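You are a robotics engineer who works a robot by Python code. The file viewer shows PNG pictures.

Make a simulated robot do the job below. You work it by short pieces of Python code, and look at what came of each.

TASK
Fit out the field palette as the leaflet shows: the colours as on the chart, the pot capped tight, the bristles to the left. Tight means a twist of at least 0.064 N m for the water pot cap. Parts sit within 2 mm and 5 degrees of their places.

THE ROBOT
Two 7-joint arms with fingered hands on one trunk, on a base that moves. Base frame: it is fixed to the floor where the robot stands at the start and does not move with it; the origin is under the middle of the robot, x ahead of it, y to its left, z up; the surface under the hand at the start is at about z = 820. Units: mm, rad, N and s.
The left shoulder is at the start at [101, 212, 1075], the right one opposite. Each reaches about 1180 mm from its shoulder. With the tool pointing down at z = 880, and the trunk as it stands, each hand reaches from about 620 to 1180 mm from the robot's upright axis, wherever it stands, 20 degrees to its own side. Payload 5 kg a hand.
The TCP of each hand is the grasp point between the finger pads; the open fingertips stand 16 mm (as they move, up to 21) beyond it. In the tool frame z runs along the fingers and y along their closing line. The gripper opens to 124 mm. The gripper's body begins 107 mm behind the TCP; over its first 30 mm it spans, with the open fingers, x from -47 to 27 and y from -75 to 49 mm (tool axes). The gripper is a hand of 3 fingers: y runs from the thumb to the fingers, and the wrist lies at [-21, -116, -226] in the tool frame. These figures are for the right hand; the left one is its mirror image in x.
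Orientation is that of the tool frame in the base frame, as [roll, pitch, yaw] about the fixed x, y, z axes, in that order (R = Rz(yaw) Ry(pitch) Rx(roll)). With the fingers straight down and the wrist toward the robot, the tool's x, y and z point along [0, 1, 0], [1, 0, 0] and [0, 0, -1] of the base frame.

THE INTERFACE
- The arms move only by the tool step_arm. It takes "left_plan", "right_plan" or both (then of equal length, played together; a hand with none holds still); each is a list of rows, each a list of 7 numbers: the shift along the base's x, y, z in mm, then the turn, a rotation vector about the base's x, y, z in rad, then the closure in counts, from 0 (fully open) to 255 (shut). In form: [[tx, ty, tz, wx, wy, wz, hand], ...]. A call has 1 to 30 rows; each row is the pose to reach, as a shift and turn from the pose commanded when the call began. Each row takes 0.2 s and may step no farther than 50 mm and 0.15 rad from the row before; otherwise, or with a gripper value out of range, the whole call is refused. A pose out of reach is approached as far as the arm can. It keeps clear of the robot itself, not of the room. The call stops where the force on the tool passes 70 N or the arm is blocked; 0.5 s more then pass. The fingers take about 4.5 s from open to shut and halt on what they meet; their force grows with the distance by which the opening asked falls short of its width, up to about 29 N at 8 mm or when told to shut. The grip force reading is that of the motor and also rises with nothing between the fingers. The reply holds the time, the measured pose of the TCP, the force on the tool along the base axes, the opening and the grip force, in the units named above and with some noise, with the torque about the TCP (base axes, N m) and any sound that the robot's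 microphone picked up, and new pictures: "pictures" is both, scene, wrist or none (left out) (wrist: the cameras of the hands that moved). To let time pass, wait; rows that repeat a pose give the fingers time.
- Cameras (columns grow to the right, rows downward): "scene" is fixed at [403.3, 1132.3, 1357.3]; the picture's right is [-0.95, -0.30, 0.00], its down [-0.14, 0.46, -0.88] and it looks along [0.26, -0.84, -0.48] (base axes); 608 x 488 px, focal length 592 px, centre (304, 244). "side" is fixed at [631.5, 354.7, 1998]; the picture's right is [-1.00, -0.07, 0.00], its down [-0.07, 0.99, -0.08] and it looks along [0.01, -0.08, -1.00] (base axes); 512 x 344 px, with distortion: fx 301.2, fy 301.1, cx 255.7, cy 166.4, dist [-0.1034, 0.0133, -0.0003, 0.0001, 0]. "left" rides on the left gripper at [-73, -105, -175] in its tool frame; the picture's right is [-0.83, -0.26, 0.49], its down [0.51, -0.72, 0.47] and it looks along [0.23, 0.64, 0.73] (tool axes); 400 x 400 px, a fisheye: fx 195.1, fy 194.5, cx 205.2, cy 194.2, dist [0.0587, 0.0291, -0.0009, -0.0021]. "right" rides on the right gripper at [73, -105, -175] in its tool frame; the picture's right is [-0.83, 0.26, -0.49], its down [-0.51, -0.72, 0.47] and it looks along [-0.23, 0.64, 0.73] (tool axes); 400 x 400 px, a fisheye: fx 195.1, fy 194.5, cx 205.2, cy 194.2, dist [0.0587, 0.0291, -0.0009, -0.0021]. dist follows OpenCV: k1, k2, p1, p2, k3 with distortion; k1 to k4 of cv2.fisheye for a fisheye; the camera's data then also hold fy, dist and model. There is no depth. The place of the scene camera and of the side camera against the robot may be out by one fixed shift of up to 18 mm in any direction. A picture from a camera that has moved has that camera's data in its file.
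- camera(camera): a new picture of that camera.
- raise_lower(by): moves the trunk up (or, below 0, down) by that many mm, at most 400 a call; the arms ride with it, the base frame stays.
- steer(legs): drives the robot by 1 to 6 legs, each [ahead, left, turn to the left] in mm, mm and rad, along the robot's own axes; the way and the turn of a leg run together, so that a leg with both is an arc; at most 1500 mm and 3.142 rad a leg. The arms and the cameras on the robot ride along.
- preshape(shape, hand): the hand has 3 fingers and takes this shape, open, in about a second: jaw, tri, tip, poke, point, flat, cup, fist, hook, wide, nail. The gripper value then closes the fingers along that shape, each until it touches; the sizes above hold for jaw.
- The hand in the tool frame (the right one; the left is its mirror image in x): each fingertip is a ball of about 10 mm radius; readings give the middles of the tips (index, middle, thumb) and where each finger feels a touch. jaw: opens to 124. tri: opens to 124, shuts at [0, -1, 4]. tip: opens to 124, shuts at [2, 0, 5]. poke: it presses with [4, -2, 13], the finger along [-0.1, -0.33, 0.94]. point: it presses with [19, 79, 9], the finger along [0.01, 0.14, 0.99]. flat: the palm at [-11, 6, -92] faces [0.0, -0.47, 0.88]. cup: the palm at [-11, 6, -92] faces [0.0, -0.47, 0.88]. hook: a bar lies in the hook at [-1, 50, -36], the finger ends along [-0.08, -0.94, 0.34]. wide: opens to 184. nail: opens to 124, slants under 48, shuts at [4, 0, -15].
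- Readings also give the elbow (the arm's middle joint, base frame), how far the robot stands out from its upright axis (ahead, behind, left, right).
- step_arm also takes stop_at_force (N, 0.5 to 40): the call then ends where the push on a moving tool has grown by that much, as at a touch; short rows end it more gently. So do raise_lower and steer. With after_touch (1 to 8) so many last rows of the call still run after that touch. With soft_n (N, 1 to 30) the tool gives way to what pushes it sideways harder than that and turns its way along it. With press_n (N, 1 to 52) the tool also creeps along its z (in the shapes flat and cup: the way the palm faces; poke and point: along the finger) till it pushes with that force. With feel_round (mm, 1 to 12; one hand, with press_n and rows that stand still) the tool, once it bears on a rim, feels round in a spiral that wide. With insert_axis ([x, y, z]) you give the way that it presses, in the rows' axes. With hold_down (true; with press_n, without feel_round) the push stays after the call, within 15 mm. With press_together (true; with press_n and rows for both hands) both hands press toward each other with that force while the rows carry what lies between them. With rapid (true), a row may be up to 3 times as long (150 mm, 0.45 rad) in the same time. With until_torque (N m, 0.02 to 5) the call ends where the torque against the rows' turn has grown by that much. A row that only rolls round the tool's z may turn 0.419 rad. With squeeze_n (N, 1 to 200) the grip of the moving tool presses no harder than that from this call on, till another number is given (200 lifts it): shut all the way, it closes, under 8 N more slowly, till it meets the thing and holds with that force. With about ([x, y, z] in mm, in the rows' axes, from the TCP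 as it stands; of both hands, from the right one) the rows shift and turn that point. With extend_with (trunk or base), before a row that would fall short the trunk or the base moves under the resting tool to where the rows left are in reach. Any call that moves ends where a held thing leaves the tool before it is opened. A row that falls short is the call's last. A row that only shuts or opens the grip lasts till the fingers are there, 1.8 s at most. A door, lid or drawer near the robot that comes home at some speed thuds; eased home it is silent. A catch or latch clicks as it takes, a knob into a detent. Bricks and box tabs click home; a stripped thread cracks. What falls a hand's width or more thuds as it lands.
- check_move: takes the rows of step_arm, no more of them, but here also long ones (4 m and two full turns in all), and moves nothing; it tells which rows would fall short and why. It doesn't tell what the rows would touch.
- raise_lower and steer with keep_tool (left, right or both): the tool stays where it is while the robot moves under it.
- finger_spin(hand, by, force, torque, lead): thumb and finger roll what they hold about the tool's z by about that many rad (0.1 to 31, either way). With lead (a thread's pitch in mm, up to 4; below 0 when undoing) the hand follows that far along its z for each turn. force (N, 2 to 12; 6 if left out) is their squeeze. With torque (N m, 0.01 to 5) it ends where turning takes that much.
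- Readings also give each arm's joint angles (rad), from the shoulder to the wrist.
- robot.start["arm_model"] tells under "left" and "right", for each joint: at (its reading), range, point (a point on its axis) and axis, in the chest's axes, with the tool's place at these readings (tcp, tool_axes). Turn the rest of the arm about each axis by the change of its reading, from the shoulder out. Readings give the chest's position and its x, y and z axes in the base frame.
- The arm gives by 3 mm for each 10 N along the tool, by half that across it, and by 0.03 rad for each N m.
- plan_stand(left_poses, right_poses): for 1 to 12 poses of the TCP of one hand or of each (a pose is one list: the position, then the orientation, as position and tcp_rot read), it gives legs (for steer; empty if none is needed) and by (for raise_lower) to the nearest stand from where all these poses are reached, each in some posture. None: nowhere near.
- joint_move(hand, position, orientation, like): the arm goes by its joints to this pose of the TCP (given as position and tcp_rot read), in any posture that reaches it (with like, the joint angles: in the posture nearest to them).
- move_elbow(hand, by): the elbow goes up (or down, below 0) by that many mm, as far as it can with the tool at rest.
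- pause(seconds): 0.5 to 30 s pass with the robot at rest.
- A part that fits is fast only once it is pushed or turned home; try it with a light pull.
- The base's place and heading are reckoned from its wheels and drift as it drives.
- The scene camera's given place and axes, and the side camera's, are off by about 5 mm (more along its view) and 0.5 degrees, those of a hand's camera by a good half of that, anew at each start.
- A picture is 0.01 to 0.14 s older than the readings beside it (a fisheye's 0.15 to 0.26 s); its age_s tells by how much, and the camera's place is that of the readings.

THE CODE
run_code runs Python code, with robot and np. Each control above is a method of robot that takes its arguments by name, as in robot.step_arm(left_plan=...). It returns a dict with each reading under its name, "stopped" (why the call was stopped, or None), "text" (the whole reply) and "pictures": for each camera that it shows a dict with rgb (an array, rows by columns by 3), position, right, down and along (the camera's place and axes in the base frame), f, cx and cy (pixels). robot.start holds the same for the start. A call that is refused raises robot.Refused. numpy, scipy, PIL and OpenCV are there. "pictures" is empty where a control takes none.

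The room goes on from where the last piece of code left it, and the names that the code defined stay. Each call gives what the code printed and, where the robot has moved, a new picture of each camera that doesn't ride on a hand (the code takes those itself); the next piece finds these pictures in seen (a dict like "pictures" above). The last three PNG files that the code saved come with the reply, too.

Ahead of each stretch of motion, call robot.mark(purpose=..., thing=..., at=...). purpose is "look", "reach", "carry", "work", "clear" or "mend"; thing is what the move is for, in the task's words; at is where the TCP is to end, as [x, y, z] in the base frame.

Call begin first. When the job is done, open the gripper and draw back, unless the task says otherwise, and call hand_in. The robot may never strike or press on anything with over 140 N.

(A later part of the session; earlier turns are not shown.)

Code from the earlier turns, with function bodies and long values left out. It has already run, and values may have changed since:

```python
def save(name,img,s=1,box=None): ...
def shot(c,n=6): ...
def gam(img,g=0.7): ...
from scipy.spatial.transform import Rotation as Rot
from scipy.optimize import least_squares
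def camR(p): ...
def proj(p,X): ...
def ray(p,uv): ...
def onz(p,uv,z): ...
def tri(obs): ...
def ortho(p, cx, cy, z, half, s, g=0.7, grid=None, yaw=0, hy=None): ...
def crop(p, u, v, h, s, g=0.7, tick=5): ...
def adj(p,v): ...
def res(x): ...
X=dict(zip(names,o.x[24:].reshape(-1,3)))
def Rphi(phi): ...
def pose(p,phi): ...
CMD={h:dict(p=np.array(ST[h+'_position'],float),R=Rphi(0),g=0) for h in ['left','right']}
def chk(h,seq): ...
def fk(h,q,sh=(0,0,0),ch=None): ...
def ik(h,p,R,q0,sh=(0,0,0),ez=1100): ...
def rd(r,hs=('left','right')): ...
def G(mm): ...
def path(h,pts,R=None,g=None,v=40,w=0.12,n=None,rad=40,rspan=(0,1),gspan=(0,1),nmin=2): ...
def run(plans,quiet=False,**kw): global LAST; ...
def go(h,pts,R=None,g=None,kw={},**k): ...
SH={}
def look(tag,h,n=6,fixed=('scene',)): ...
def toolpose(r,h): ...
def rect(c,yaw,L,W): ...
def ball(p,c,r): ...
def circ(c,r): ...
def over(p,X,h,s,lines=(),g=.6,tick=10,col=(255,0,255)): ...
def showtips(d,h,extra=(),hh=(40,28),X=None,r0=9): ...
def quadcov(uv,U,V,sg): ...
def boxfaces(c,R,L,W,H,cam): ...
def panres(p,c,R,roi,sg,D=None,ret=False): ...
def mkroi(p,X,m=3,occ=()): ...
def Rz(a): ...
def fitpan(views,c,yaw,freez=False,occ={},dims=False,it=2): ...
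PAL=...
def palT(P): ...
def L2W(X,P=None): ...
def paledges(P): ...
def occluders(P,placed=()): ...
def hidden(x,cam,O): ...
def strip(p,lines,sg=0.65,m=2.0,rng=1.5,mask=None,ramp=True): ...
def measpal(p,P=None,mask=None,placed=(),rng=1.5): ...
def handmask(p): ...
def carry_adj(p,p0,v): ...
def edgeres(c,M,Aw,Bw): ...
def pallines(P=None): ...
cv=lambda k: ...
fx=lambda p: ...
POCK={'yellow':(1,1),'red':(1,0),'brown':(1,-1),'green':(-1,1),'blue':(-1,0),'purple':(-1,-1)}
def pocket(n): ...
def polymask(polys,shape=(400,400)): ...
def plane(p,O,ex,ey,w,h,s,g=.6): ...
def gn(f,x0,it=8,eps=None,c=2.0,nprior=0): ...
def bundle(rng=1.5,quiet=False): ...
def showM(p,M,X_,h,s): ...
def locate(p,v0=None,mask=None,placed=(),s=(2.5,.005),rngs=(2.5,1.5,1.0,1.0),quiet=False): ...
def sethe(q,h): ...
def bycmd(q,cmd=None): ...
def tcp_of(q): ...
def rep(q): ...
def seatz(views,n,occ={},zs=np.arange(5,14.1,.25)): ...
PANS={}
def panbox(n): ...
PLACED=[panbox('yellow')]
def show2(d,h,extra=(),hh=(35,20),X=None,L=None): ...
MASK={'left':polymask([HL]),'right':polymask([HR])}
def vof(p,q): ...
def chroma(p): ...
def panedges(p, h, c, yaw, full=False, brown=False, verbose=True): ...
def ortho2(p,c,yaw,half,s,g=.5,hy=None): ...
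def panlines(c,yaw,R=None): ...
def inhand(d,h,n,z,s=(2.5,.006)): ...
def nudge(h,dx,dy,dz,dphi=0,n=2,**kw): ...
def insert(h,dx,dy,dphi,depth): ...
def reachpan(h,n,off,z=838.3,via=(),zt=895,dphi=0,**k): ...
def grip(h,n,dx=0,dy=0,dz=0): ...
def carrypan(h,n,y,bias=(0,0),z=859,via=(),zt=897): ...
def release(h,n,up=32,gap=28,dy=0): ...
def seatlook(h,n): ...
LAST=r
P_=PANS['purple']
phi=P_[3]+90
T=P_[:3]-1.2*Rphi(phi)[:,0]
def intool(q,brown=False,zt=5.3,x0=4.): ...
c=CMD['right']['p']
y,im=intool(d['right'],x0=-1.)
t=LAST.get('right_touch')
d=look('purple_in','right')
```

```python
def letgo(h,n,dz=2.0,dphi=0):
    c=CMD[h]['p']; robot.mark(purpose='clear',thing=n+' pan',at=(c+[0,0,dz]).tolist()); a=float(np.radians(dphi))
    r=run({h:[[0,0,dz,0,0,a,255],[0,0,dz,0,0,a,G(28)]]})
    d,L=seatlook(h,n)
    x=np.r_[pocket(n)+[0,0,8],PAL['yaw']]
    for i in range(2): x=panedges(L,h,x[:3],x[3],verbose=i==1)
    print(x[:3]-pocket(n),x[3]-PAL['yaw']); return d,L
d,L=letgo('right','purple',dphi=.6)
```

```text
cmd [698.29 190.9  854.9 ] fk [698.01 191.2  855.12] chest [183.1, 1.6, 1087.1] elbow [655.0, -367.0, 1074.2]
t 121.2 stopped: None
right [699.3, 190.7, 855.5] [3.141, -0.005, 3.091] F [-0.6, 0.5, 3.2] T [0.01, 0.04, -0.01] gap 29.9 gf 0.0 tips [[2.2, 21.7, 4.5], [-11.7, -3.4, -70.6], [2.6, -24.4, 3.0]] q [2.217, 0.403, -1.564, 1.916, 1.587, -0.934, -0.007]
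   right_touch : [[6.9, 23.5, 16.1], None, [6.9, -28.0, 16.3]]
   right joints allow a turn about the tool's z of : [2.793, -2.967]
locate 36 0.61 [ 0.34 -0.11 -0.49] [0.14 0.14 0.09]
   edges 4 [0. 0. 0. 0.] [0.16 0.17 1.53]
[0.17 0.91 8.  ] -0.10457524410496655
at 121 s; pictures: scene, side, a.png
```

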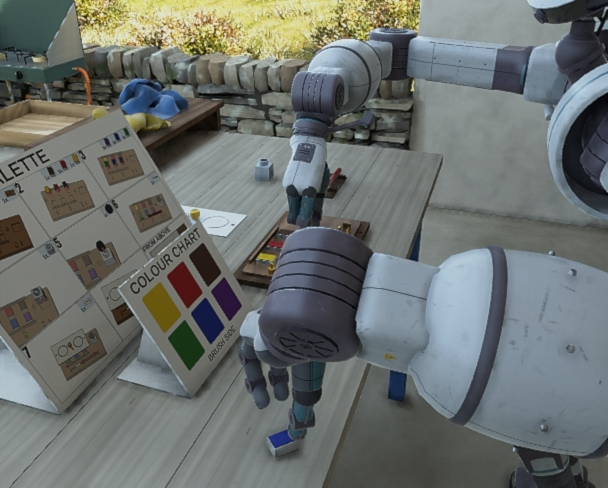

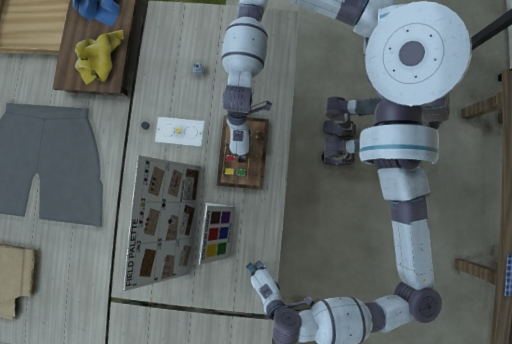

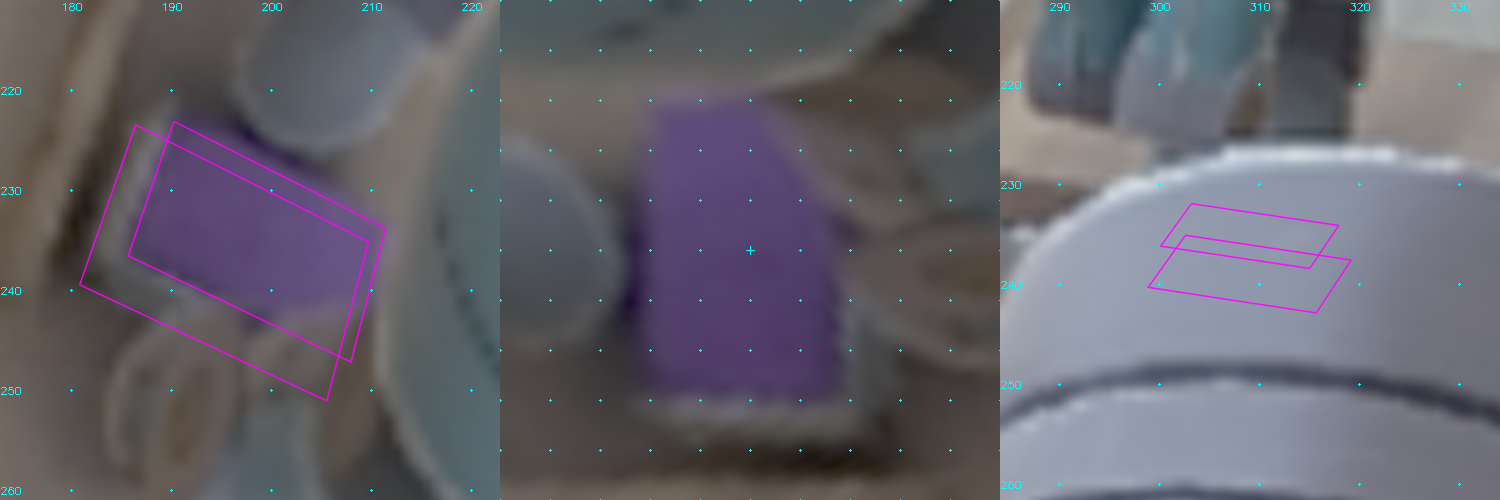

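```python
PLACED.append(panbox('purple'))
print({k:X[k] for k in ['pot','cap','knob','hole_n','hole_f','btip']})
r1=cv('r1'); r0=cv('r0'); sc0=cv('sc')
ims=[ortho2(r1,[900.5,-110,858],0,30,7.5),ortho2(r1,[900.5,-110,866],0,30,7.5),ortho2(r0,[900.5,-110,866],0,30,7.5)]
def potlines(c,yaw,s=36,H=37,hn=9,rn=10):
    c=np.array(c,float); return [rect(c,yaw,s,s),rect(c+[0,0,H],yaw,s,s),circ(c+[0,0,H+hn],rn)]
pl=potlines([900.5,-110,820.3],0)
ims2=[over(p,[900.5,-110,845],h,225/h,pl,g=.5)[:450,:450] for p,h in ((r1,30),(r0,18),(sc0,15))]
save('a.png',np.vstack([np.hstack(ims),np.hstack(ims2)]))
```

```text
{'pot': array([ 900.47, -110.06,  865.54]), 'cap': array([1093.83,  130.75,  830.5 ]), 'knob': array([954.71, 144.54, 840.17]), 'hole_n': array([871.14, 146.88, 822.28]), 'hole_f': array([1040.38,  141.48,  821.73]), 'btip': array([731.31, -10.07, 841.36])}
at 121 s; pictures: a.png
```

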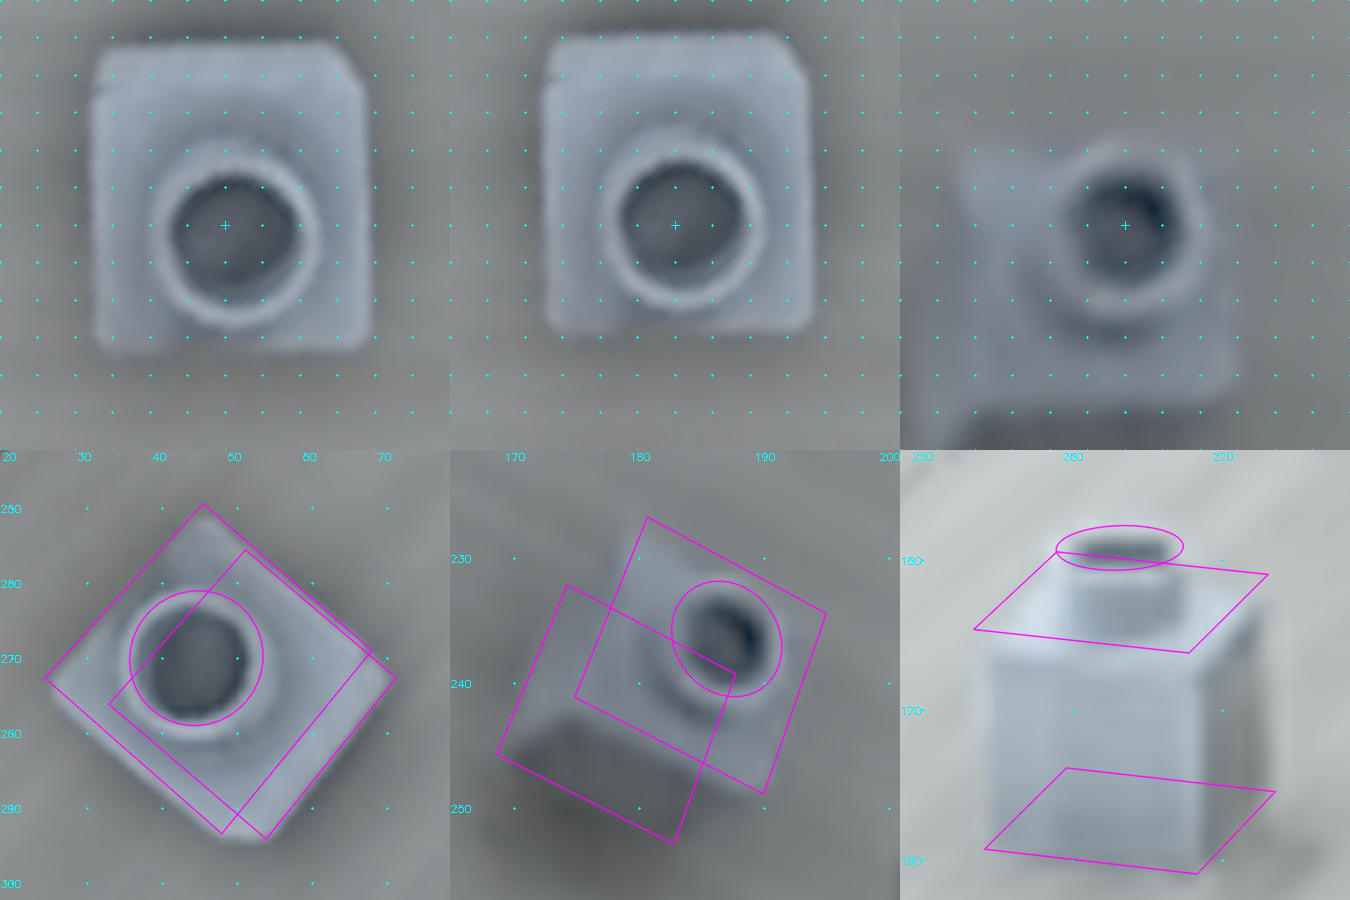

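```python
POT=np.array([901.,-110.7,820.3]); phi=0.7; T=POT-1.0*Rphi(phi)[:,0]; T[2]=848.5
c=CMD['right']['p']
robot.mark(purpose='reach',thing='water pot',at=T.tolist())
rows=path('right',[[c[0],c[1],905],[T[0],T[1],925],T],phi,G(58),v=38,rad=32,rspan=(.1,.8),gspan=(.2,.6))
print(robot.check_move(right_plan=rows)['text'])
r=run({'right':rows})
d=look('pot_down','right')
def potlines(c,yaw,s=36,H=32,hn=12.5,rn=11):
    c=np.array(c,float); return [rect(c,yaw,s,s),rect(c+[0,0,H],yaw,s,s),circ(c+[0,0,H+hn],rn)]
save('a.png',show2(d,'right',potlines(POT,.7),hh=(45,25)))
print(panedges(bycmd(SH['b_hover']['left']),'left',PANS['blue'][:3],PANS['blue'][3]),PANS['blue'])
```

```text
every row is in reach
right fingertips at the last pose, as now bent (base frame): [[924.0, -109.0, 844.0], [899.0, -124.0, 919.0], [878.0, -110.0, 845.0]]
cmd [ 901.01 -111.7   848.5 ] fk [ 901.86 -112.99  848.21] chest [183.4, 0.8, 1088.2] elbow [567.7, -517.7, 1107.2]
t 126.2 stopped: None
right [902.6, -113.1, 849.2] [-3.139, 0.005, 1.585] F [0.4, 0.1, 0.2] T [-0.01, -0.02, 0.01] gap 56.4 gf 0.1 tips [[0.6, 38.0, 4.9], [-13.5, -3.4, -56.7], [0.3, -39.7, 2.7]] q [2.309, 0.771, -1.7, 1.906, 1.011, -1.241, 1.244]
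   right joints allow a turn about the tool's z of : [2.094, -3.84]
   edges 4 [ 0.08 -0.08  0.04 -0.04] [0.19 0.18 1.69]
[588.89 658.26 833.2   42.78] [584.5  659.73 833.2   44.48]
at 126 s; pictures: scene, side, a.png
```

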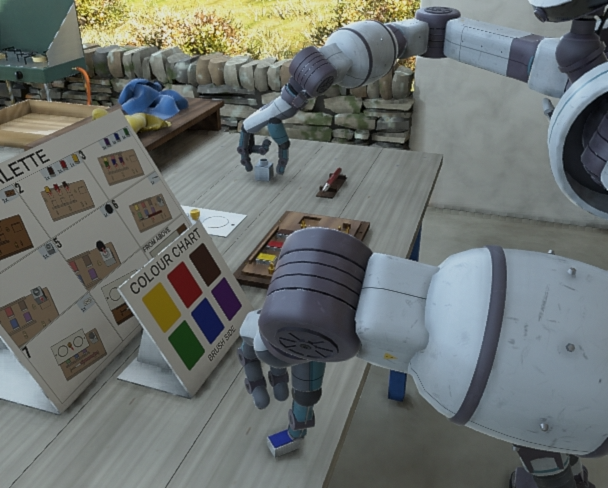

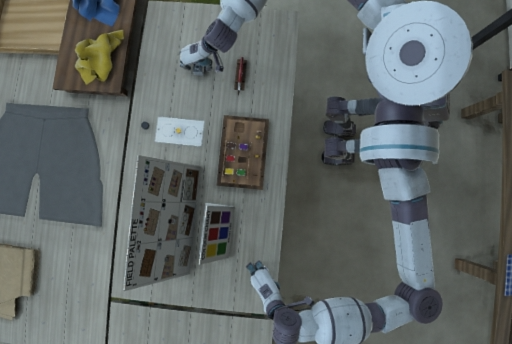

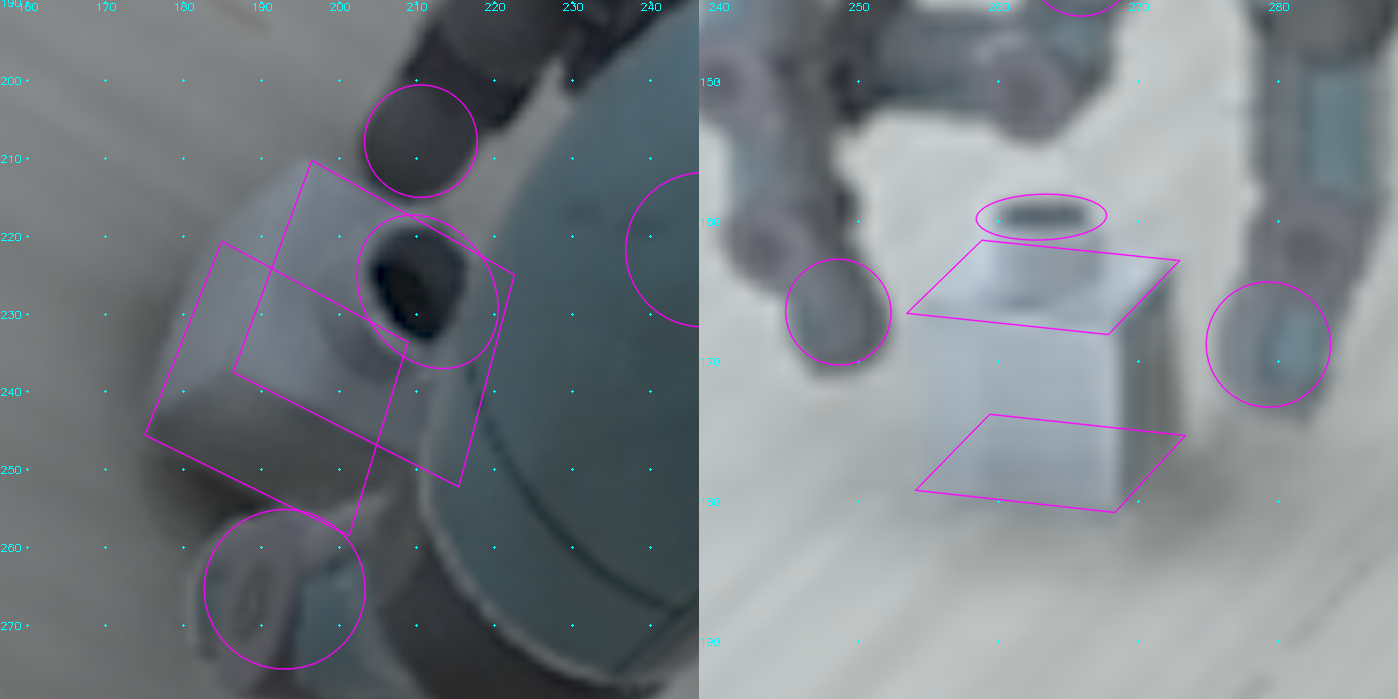

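```python
P_=PANS['blue']; phi=P_[3]-90; T=P_[:3]-2.0*Rphi(phi)[:,0]+1.0*Rphi(phi)[:,1]; T[2]=839
robot.mark(purpose='reach',thing='blue pan',at=T.tolist())
r=go('left',[T],phi,v=14)
d=look('blue_down','left'); save('a.png',show2(d,'left',[rect(P_[:3],P_[3],29,18)],hh=(35,35)))
print(intool(d['left'])[0],'yellow was',intool(SH['y_down2']['left'])[0],intool(SH['y_grip']['left'])[0],intool(SH['y_in']['left'])[0])
```

```text
cmd [583.77 657.62 839.  ] fk [582.82 656.13 835.89] chest [183.3, 0.8, 1088.2] elbow [80.1, 675.6, 1033.2]
t 127.4 stopped: None
left [584.5, 655.5, 838.4] [-3.138, -0.002, 0.781] F [-0.5, 0.5, 0.0] T [0.01, 0.02, 0.02] gap 39.0 gf 0.1 tips [[-9.4, 28.9, 5.2], [15.9, 30.3, 4.6], [1.5, -30.2, 3.8]] q [-0.641, 1.236, 1.347, 1.806, 2.0, -1.243, -0.949]
   left joints allow a turn about the tool's z of : [1.571, -2.793]
   edges 4 [ 0.19 -0.17 -0.16  0.13] [0.13 0.17 1.45]
   edges 4 [ 0.28 -0.27 -0.41  0.34] [0.14 0.18 1.48]
   edges 4 [ 0.85 -0.73 -0.68  0.55] [0.14 0.19 1.56]
   edges 4 [ 0.81 -0.81 -0.73  0.65] [0.13 0.19 1.49]
[ 4.24 -0.38 -5.3  -1.04] yellow was [ 3.88 -4.29 -5.3   0.57] [ 2.97 -2.55 -5.3  -3.48] [ 2.88 -2.4  -5.3  -2.76]
at 127 s; pictures: scene, side, a.png
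```

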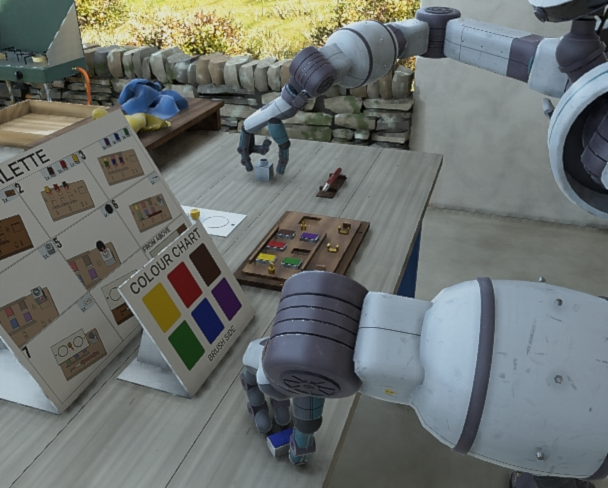

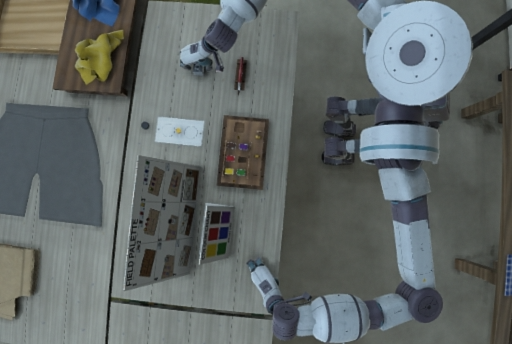

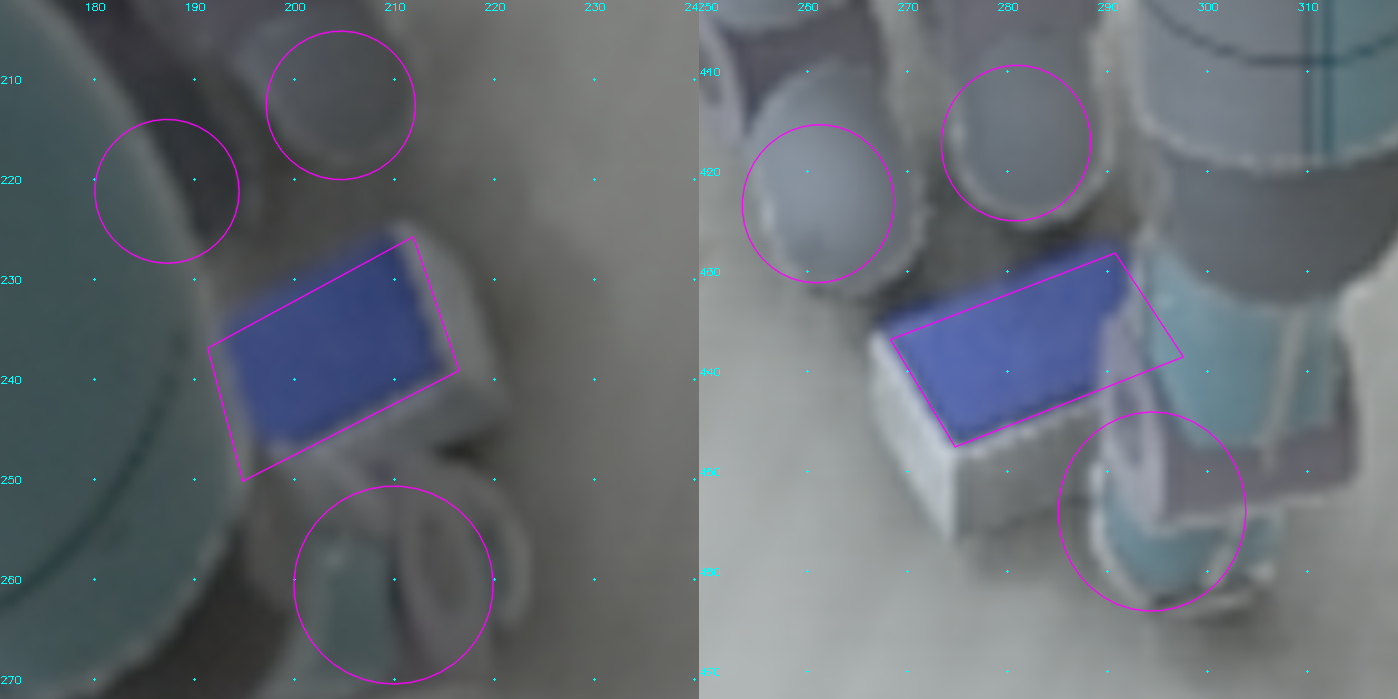

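```python
sc=fx(shot('scene',10))
for n in ['yellow','red','brown','green','purple']: print(n,seatz([sc],n))
save('c.png',over(sc,L2W([0,0,5]),40,14,[rect(pocket(n)+[0,0,8],PAL['yaw'],29,18) for n in POCK],tick=0)[200:920])
d=grip('left','blue',.5,2.6,.6)
y,im=intool(d['left'],x0=2.); print(y); save('b.png',np.hstack([im,intool(SH['y_in']['left'])[1]]))
```

```text
yellow [(np.float64(8.75), 15.6)]
red [(np.float64(7.0), 13.5)]
brown [(np.float64(7.0), 14.6)]
green [(np.float64(7.0), 11.1)]
purple [(np.float64(7.0), 13.0)]
cmd [584.27 660.22 839.6 ] fk [584.32 658.64 836.29] chest [183.3, 0.7, 1088.2] elbow [82.8, 677.8, 1032.6]
t 129.3 stopped: None
left [584.0, 658.3, 836.9] [-3.138, -0.002, 0.781] F [0.2, 0.4, 0.4] T [0.0, -0.01, -0.01] gap 19.1 gf 8.1 tips [[-7.5, 18.0, 4.7], [16.2, 17.5, 4.7], [-1.2, -19.2, 3.7]] q [-0.639, 1.239, 1.346, 1.798, 2.002, -1.244, -0.955]
   left_mean force : [0.45, 0.44, 0.48]
   left_touch : [[-9.0, 10.9, 3.7], [15.7, 10.4, 5.1], [-0.3, -11.0, 3.7]]
   right_mean force : [0.33, 0.24, -0.5]
   left joints allow a turn about the tool's z of : [1.571, -2.793]
   edges 4 [ 0.34 -0.33 -0.35  0.31] [0.14 0.18 1.48]
[ 2.68 -3.45 -5.3  -0.94]
   edges 4 [ 0.81 -0.81 -0.73  0.65] [0.13 0.19 1.49]
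at 129 s; pictures: scene, side, c.png, b.png
```

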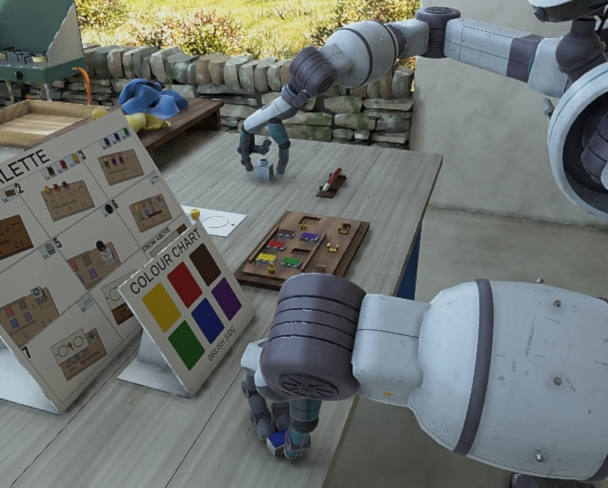

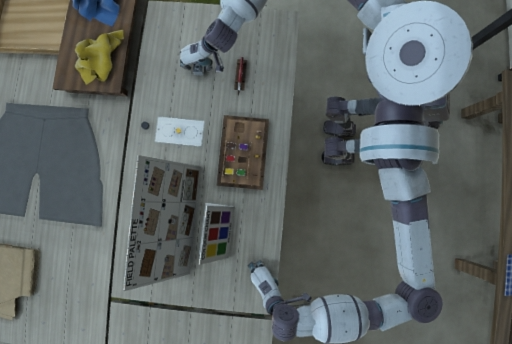

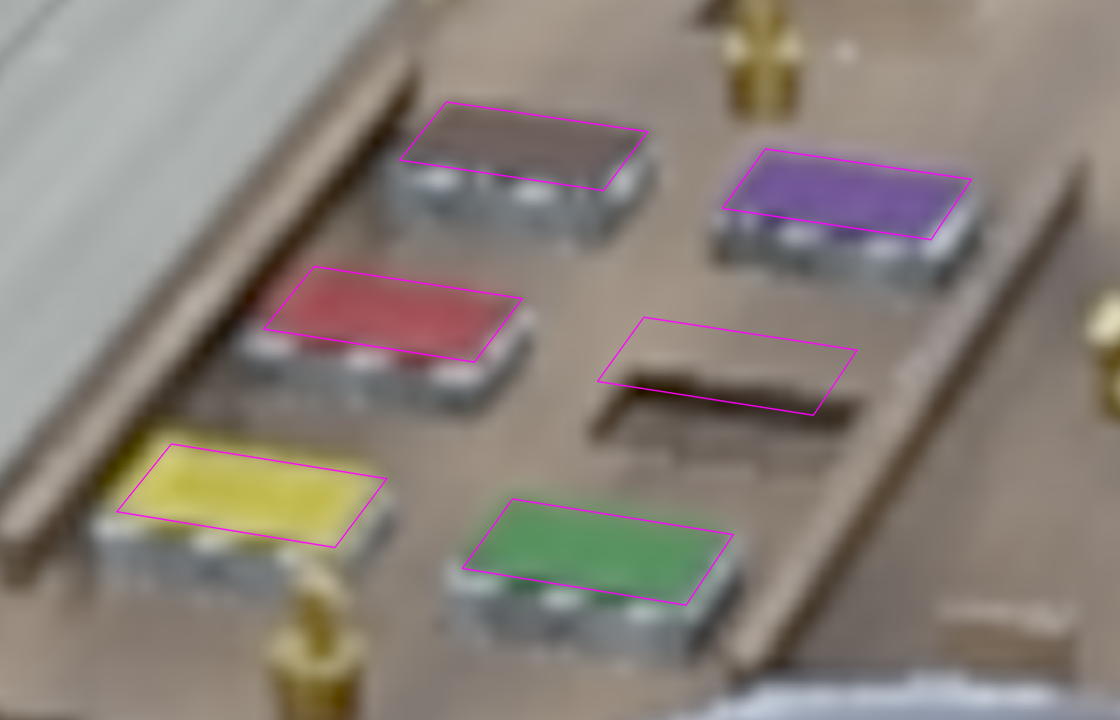

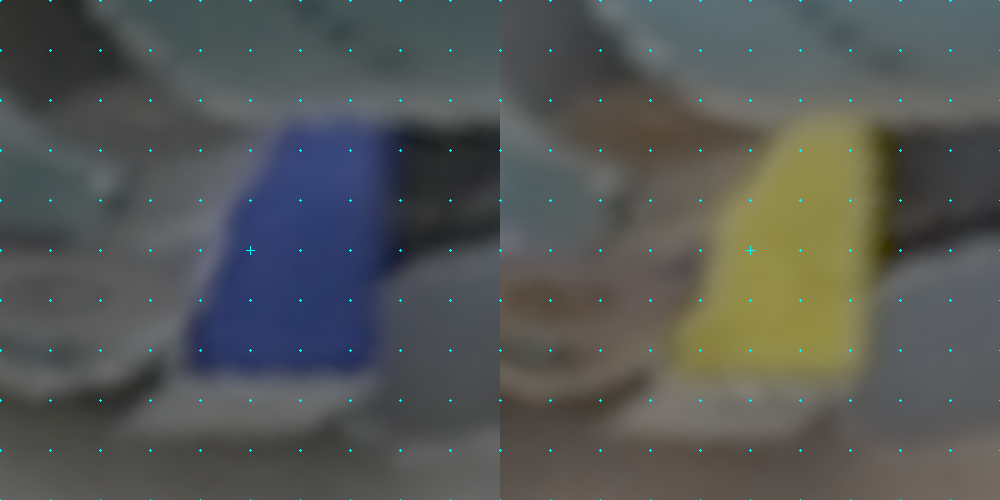

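```python
d,L,x=carrypan('left','blue',y,(.6,-.6),z=859,via=[[620,420,905]],zt=900)
```

```text
cmd [694.68 242.6  859.  ] fk [695.78 242.   856.25] chest [184.4, 0.1, 1086.9] elbow [386.1, 652.2, 1103.9]
t 133.6 stopped: None
left [695.1, 242.2, 856.8] [-3.14, -0.004, 0.004] F [-0.2, -0.6, -0.8] T [-0.03, -0.02, 0.02] gap 18.0 gf 7.9 tips [[-8.6, 16.5, 3.8], [16.5, 16.7, 5.0], [-1.3, -20.1, 3.4]] q [-0.724, 1.904, 1.346, 2.061, 2.101, -1.065, -0.895]
   left_touch : [[-9.4, 9.1, 4.5], [16.2, 9.2, 4.8], [-0.5, -11.3, 2.5]]
   left joints allow a turn about the tool's z of : [2.618, -3.142]
locate 24 0.61 [ 0.35 -2.68  0.43] [ 0.66 -0.01 -0.12]
tcp by camera [694.86 241.81 858.25] tilt [0.01 0.66] phi -90.18
   edges 4 [ 0.39 -0.38 -0.62  0.51] [0.14 0.18 1.54]
pan offset [ 0.76 -1.01 15.8 ] yaw 1.28
at 134 s; pictures: scene, side, a.png
```

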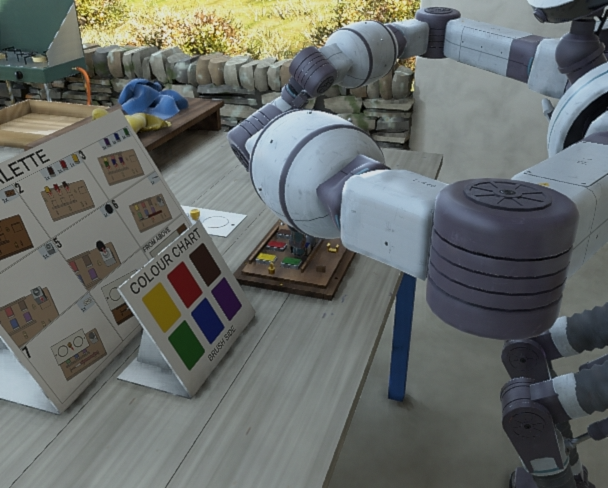

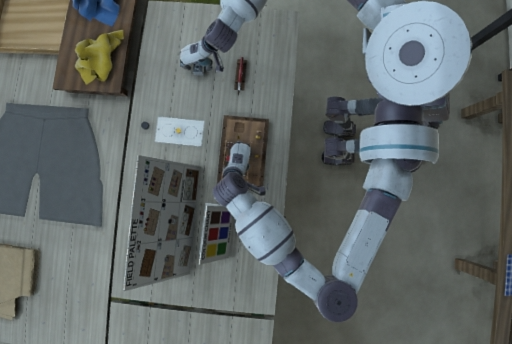

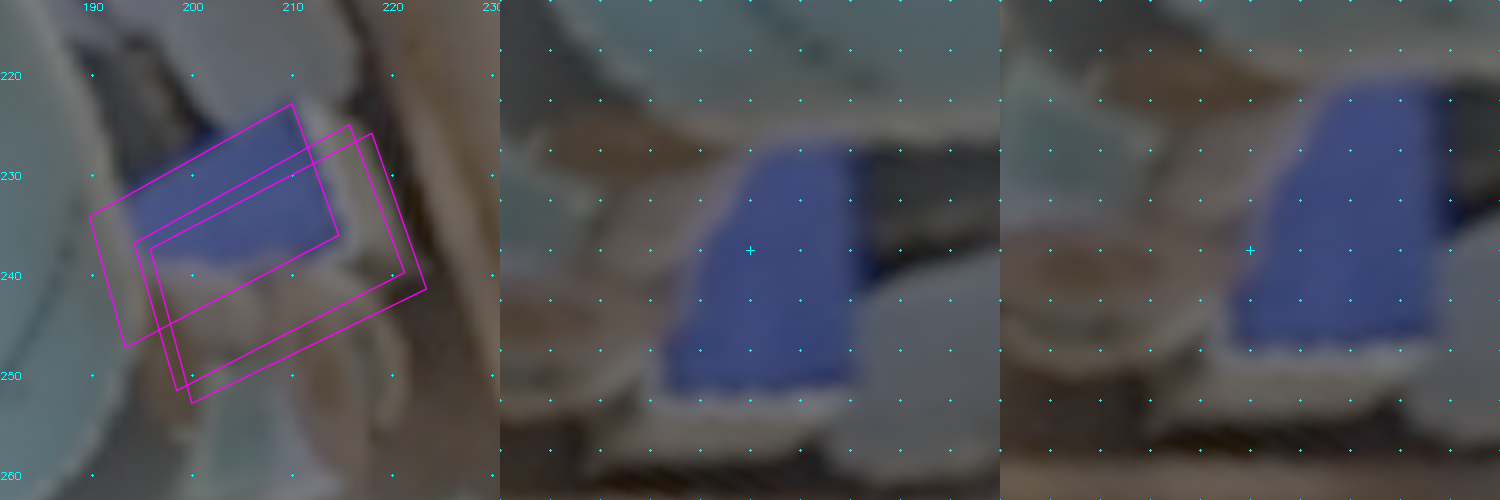

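```python
a=float(np.radians(-1.5))
r=run({'left':[[-.5,1.2,0,0,0,a,255],[-.5,1.2,-.6,0,0,a,255]]+[[-.5,1.2,-k,0,0,a,255] for k in (1.6,2.6,3.6,4.6,4.6,4.6)]})
d=look('blue_in','left'); L,x=inhand(d,'left','blue',12.3)
```

```text
cmd [694.18 243.8  854.4 ] fk [693.2  242.7  853.98] chest [182.7, 0.4, 1087.0] elbow [388.8, 650.9, 1109.6]
t 135.2 stopped: None
left [693.7, 242.8, 855.4] [-3.136, -0.004, -0.021] F [-0.1, 1.3, 9.0] T [0.15, 0.04, 0.0] gap 18.1 gf 7.9 tips [[-8.6, 16.5, 3.8], [16.5, 16.7, 5.0], [1.0, -20.2, 3.7]] q [-0.726, 1.909, 1.342, 2.056, 2.11, -1.075, -0.925]
   left_mean force : [-0.15, 0.92, 8.31]
   left_touch : [[-11.0, 12.1, 8.3], [15.9, 8.9, 4.9], [-2.5, -15.9, 7.7]]
   right_mean force : [0.15, -0.36, 0.04]
   left joints allow a turn about the tool's z of : [2.618, -3.316]
locate 22 0.6 [-0.58 -3.15  1.03] [ 0.72 -0.35 -0.07]
tcp by camera [694.58 242.79 854.56] tilt [0.35 0.72] phi -91.63
   edges 4 [ 0.31 -0.31 -0.34  0.29] [0.15 0.19 1.55]
pan offset [ 0.3  -0.02 12.3 ] yaw -0.95
at 135 s; pictures: scene, side, a.png
```

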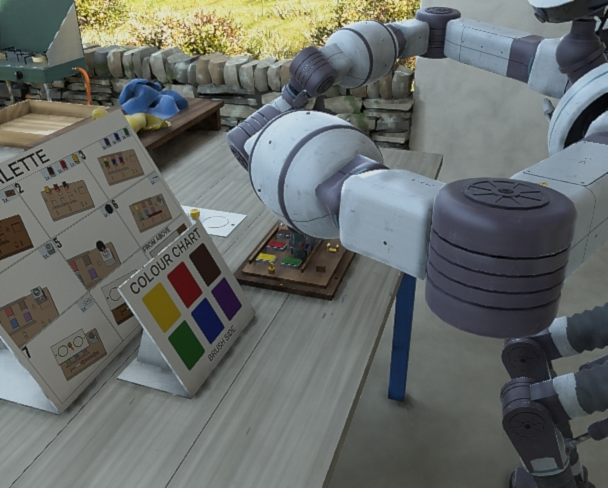

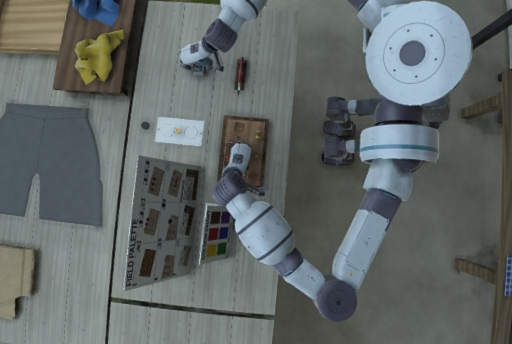

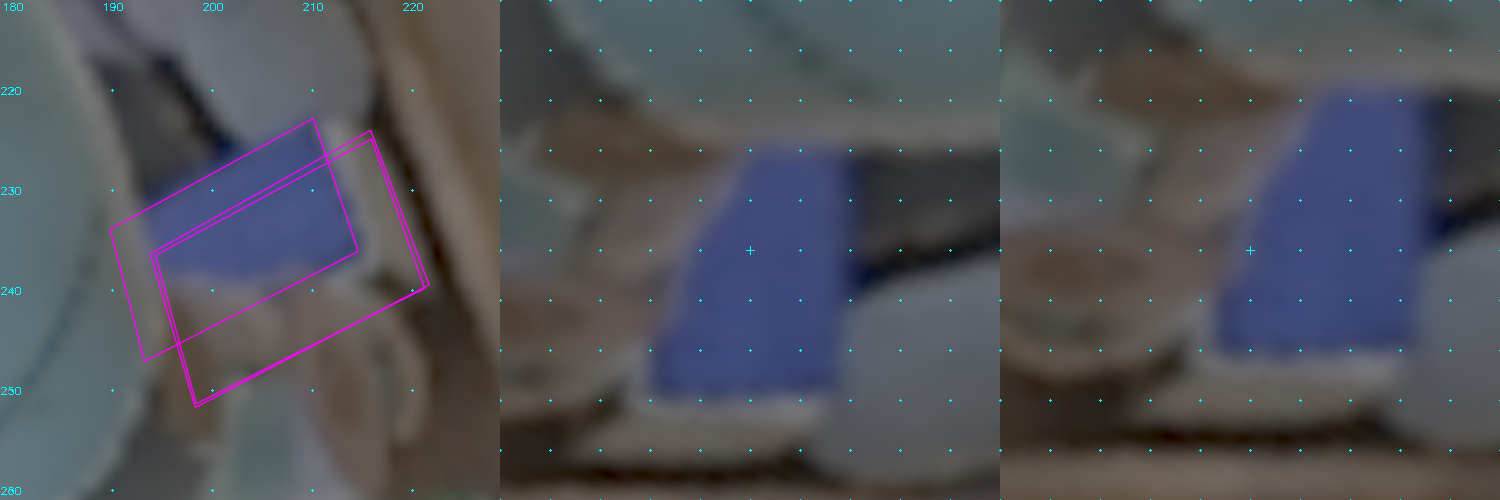

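```python
d,L=letgo('left','blue',dz=2.8)
```

```text
cmd [694.18 243.8  857.2 ] fk [694.79 242.51 855.06] chest [183.2, 0.5, 1086.9] elbow [388.8, 650.9, 1109.6]
t 136.8 stopped: None
left [695.3, 243.2, 855.1] [-3.14, -0.003, -0.024] F [-0.3, 0.6, 2.5] T [-0.01, 0.0, 0.0] gap 30.3 gf 1.1 tips [[-9.0, 23.9, 4.3], [15.6, 21.8, 4.9], [-0.4, -25.5, 2.8]] q [-0.724, 1.909, 1.342, 2.054, 2.114, -1.073, -0.929]
   left_touch : [[-13.9, 25.4, 16.7], [9.9, 16.9, 15.7], [-4.7, -30.2, 16.0]]
   left joints allow a turn about the tool's z of : [2.618, -3.316]
locate 22 0.44 [ 0.12 -2.99 -1.83] [ 0.61 -0.27  0.04]
   edges 4 [-0.74  0.94  1.25 -1.58] [0.22 0.24 1.93]
[ 1.55 -1.21  8.  ] -0.4917604303413732
at 137 s; pictures: scene, side, a.png
```

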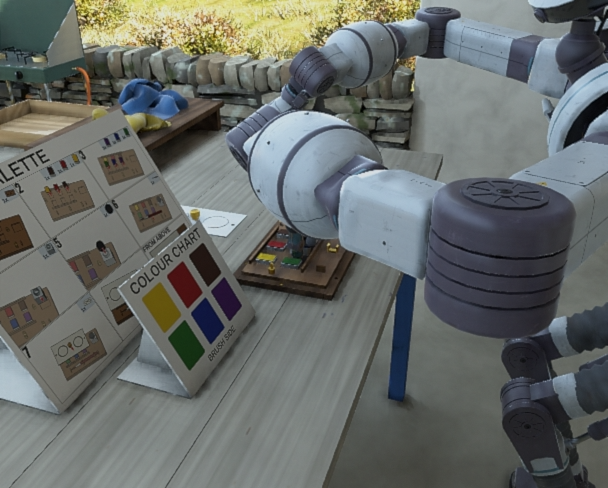

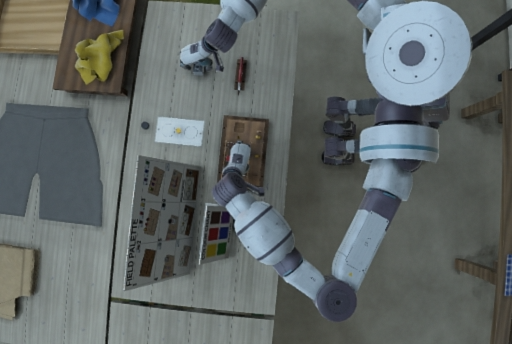

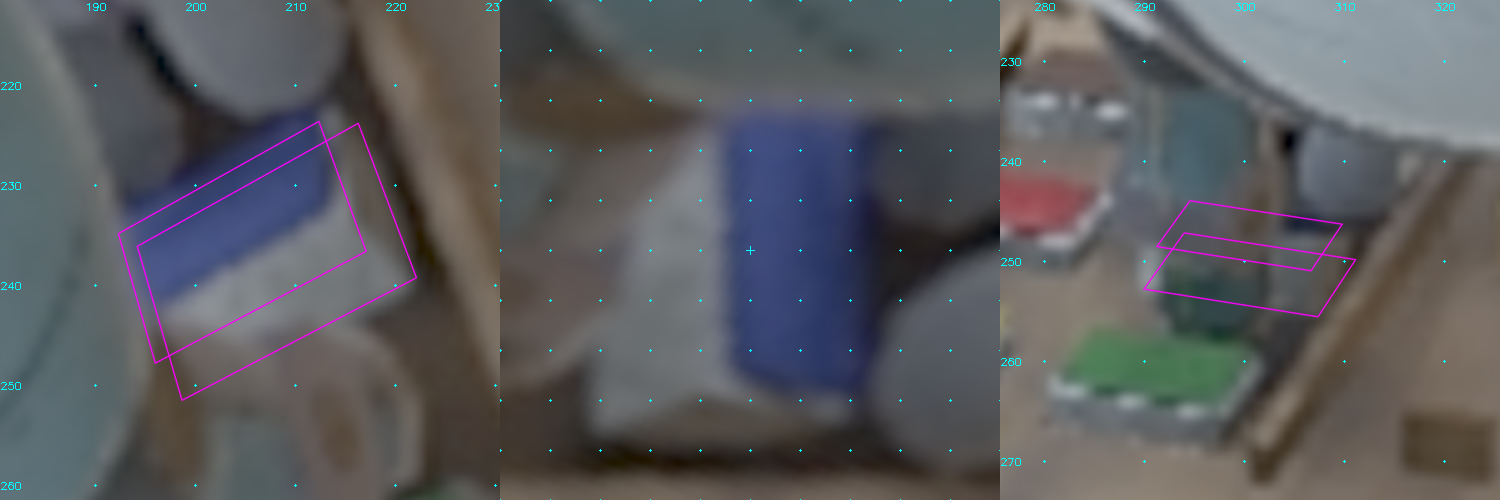

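```python
c=pocket('blue'); sc=fx(d['scene'])
def boxlines(c,R):
    t=rect((0,0,12),0,32,21); b=rect((0,0,0),0,32,21)
    return [x@R.T+c for x in [rect((0,0,13),0,29,18),t,b]+[np.array([t[i],b[i]]) for i in range(4)]]
save('a.png',np.hstack([over(L,c+[0,0,5],20,18,[],g=.42,tick=5),over(sc,c+[0,0,5],15,24,[],g=.5,tick=5)]))
print(L['position']-c)
```

```text
[-76.16 107.75 195.28]
at 137 s; pictures: a.png
```

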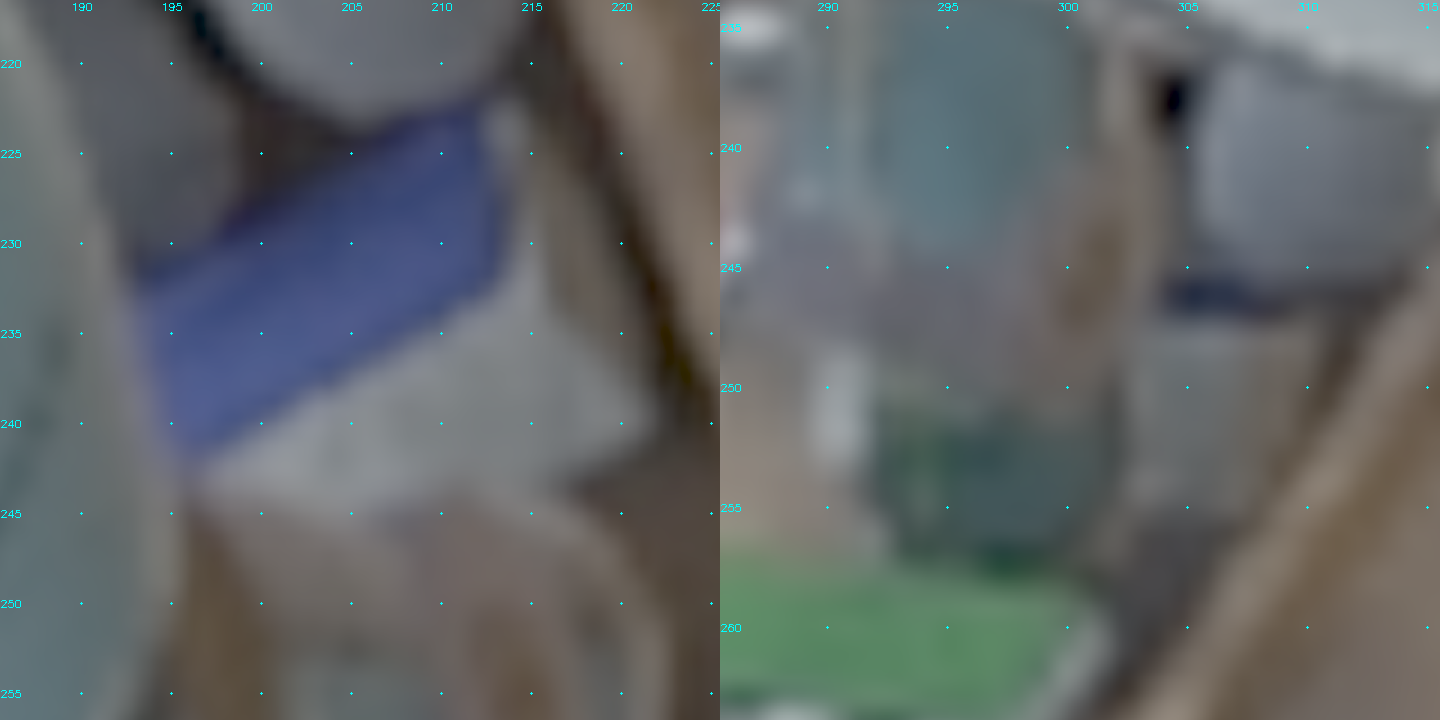

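```python
obs=[(L,(-16,10.5,0),(221.8,240.5)),(L,(-16,10.5,12),(215.8,233.4)),(L,(-16,-10.5,12),(214,221.3)),(L,(-14.5,9,12.3),(213.5,232.6)),(L,(-14.5,-9,13),(212,221.3)),(sc,(-16,10.5,0),(307.7,255.6)),(sc,(-16,10.5,12),(307.9,247.8)),(sc,(16,10.5,0),(289.3,253.3))]
for w in (1,0):
    def f(v):
        R=Rz(PAL['yaw'])@Rot.from_rotvec(v[3:]).as_matrix()
        return np.concatenate([(proj(p,c+v[:3]+R@np.array(X_))-uv)*(1 if p is L else w) for p,X_,uv in obs]+[v[4:]*20,[(v[2]+2.5)/3]])
    s=least_squares(f,[0,0,-2,.3,0,0]); R=Rz(PAL['yaw'])@Rot.from_rotvec(s.x[3:]).as_matrix()
    print(s.x[:3],np.degrees(s.x[3:]),s.fun,'\n edges',[s.x[:3]+R@e for e in ([0,10.5,0],[0,-10.5,0],[0,10.5,12],[0,-10.5,12])])
    if w: bl=boxlines(c+s.x[:3],R)
save('a.png',np.hstack([over(L,c+[0,0,5],20,18,bl,g=.42,tick=5),over(sc,c+[0,0,5],15,24,bl,g=.5,tick=5)]))
```

```text
[-0.02  1.23 -3.03] [20.79  1.19 -0.32] [-0.36 -1.2  -0.09 -0.02 -0.33  0.09  0.78  0.34  0.29  0.99 -0.66 -0.57 -0.26  0.57  0.77 -0.65  0.41 -0.11 -0.18] 
 edges [array([ 0.25, 11.04,  0.7 ]), array([-0.29, -8.59, -6.75]), array([ 0.4 ,  6.78, 11.92]), array([ -0.14, -12.85,   4.46])]
[-0.22  1.71 -1.52] [20.99  0.19 -0.96] [-0.56 -1.05 -0.17 -0.03 -0.26 -0.02  0.7   0.3   0.34  0.86 -0.   -0.   -0.    0.    0.   -0.    0.07 -0.33  0.33] 
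 edges [array([ 0.13, 11.5 ,  2.24]), array([-0.57, -8.09, -5.28]), array([ 0.06,  7.21, 13.44]), array([ -0.64, -12.39,   5.92])]
at 137 s; pictures: a.png
```

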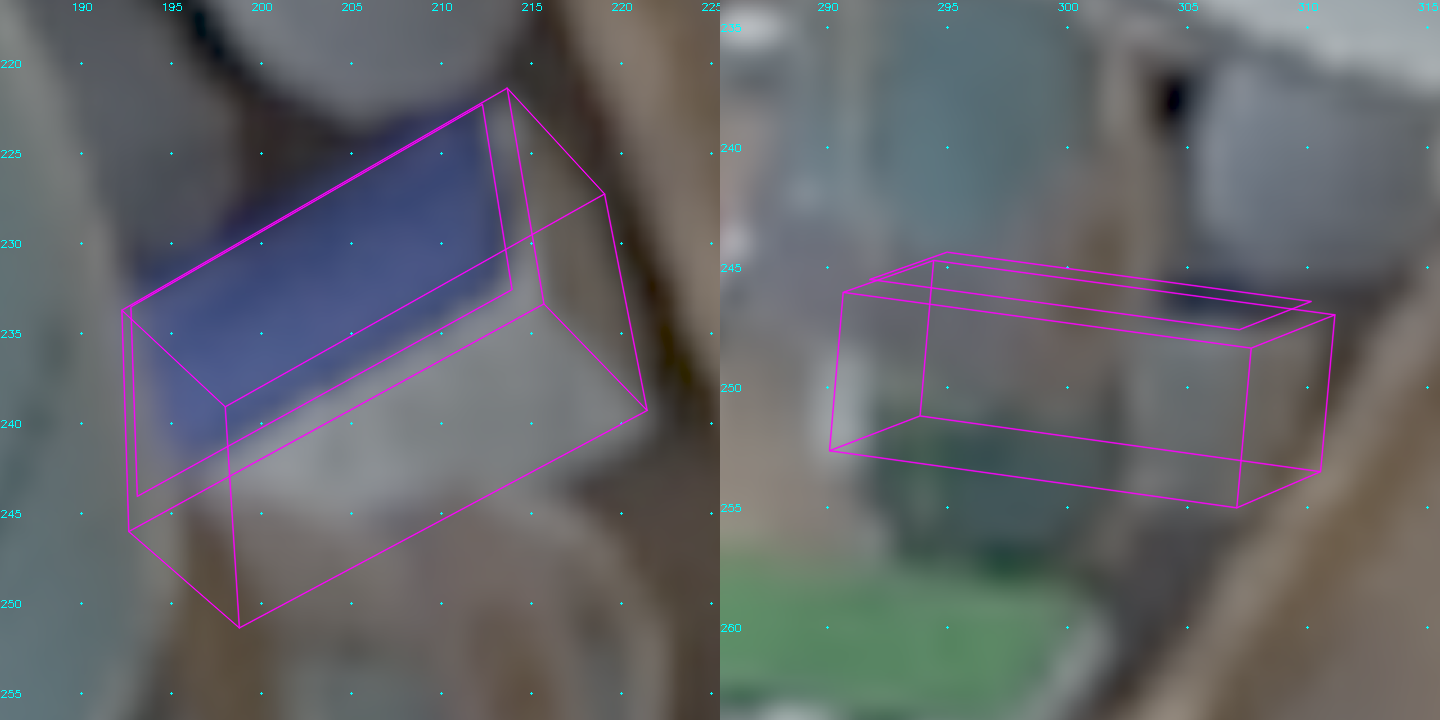

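```python
robot.mark(purpose='mend',thing='blue pan',at=[694.2,242.5,857])
a=float(np.radians(3))
r=run({'left':[[0,-1.3,1.3,a,0,0,G(28)],[0,-1.3,1.3,a,0,0,255],[0,-1.3,1.3,a,0,0,255]]},squeeze_n=6)
def bluelook(tag):
    d=look(tag,'left'); L=locate(bycmd(d['left']),mask=MASK['left'],placed=PLACED+[panbox('blue')],rngs=(3,2,1.5,1,1)); rep(L); sc=fx(d['scene']); c=pocket('blue')
    pk=[rect(c,PAL['yaw'],32.8,21.8)]
    save('a.png',np.hstack([over(L,c+[0,0,5],20,12.5,pk,g=.42,tick=5),ortho2(L,c+[0,0,8],PAL['yaw'],25,10),over(sc,c+[0,0,5],15.625,16,pk,g=.5,tick=5)]))
    return d,L,sc
d,L,sc=bluelook('blue_re1')
```

```text
cmd [694.18 242.5  858.5 ] fk [694.87 241.29 855.91] chest [183.2, 0.5, 1086.9] elbow [396.2, 646.6, 1114.8]
t 138.0 stopped: None
left [695.1, 243.0, 854.9] [-3.083, 0.003, -0.022] F [0.1, 0.2, 0.5] T [0.01, 0.0, -0.02] gap 21.8 gf 6.0 tips [[-8.3, 18.4, 3.2], [16.3, 16.8, 4.1], [1.5, -19.3, 2.9]] q [-0.702, 1.934, 1.33, 2.059, 2.072, -1.1, -0.874]
   left_mean force : [-0.17, -0.58, 0.62]
   left_touch : [None, [15.3, 10.6, 10.9], [0.0, -9.9, 8.0]]
   right_mean force : [0.0, 0.14, 0.08]
   left joints allow a turn about the tool's z of : [2.618, -3.142]
locate 24 0.6 [ 0.54 -2.98 -2.13] [ 0.63 -0.18  0.08]
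tcp by camera [695.44 241.64 855.55] tilt [0.18 3.63] phi -91.48
at 138 s; pictures: scene, side, a.png
```

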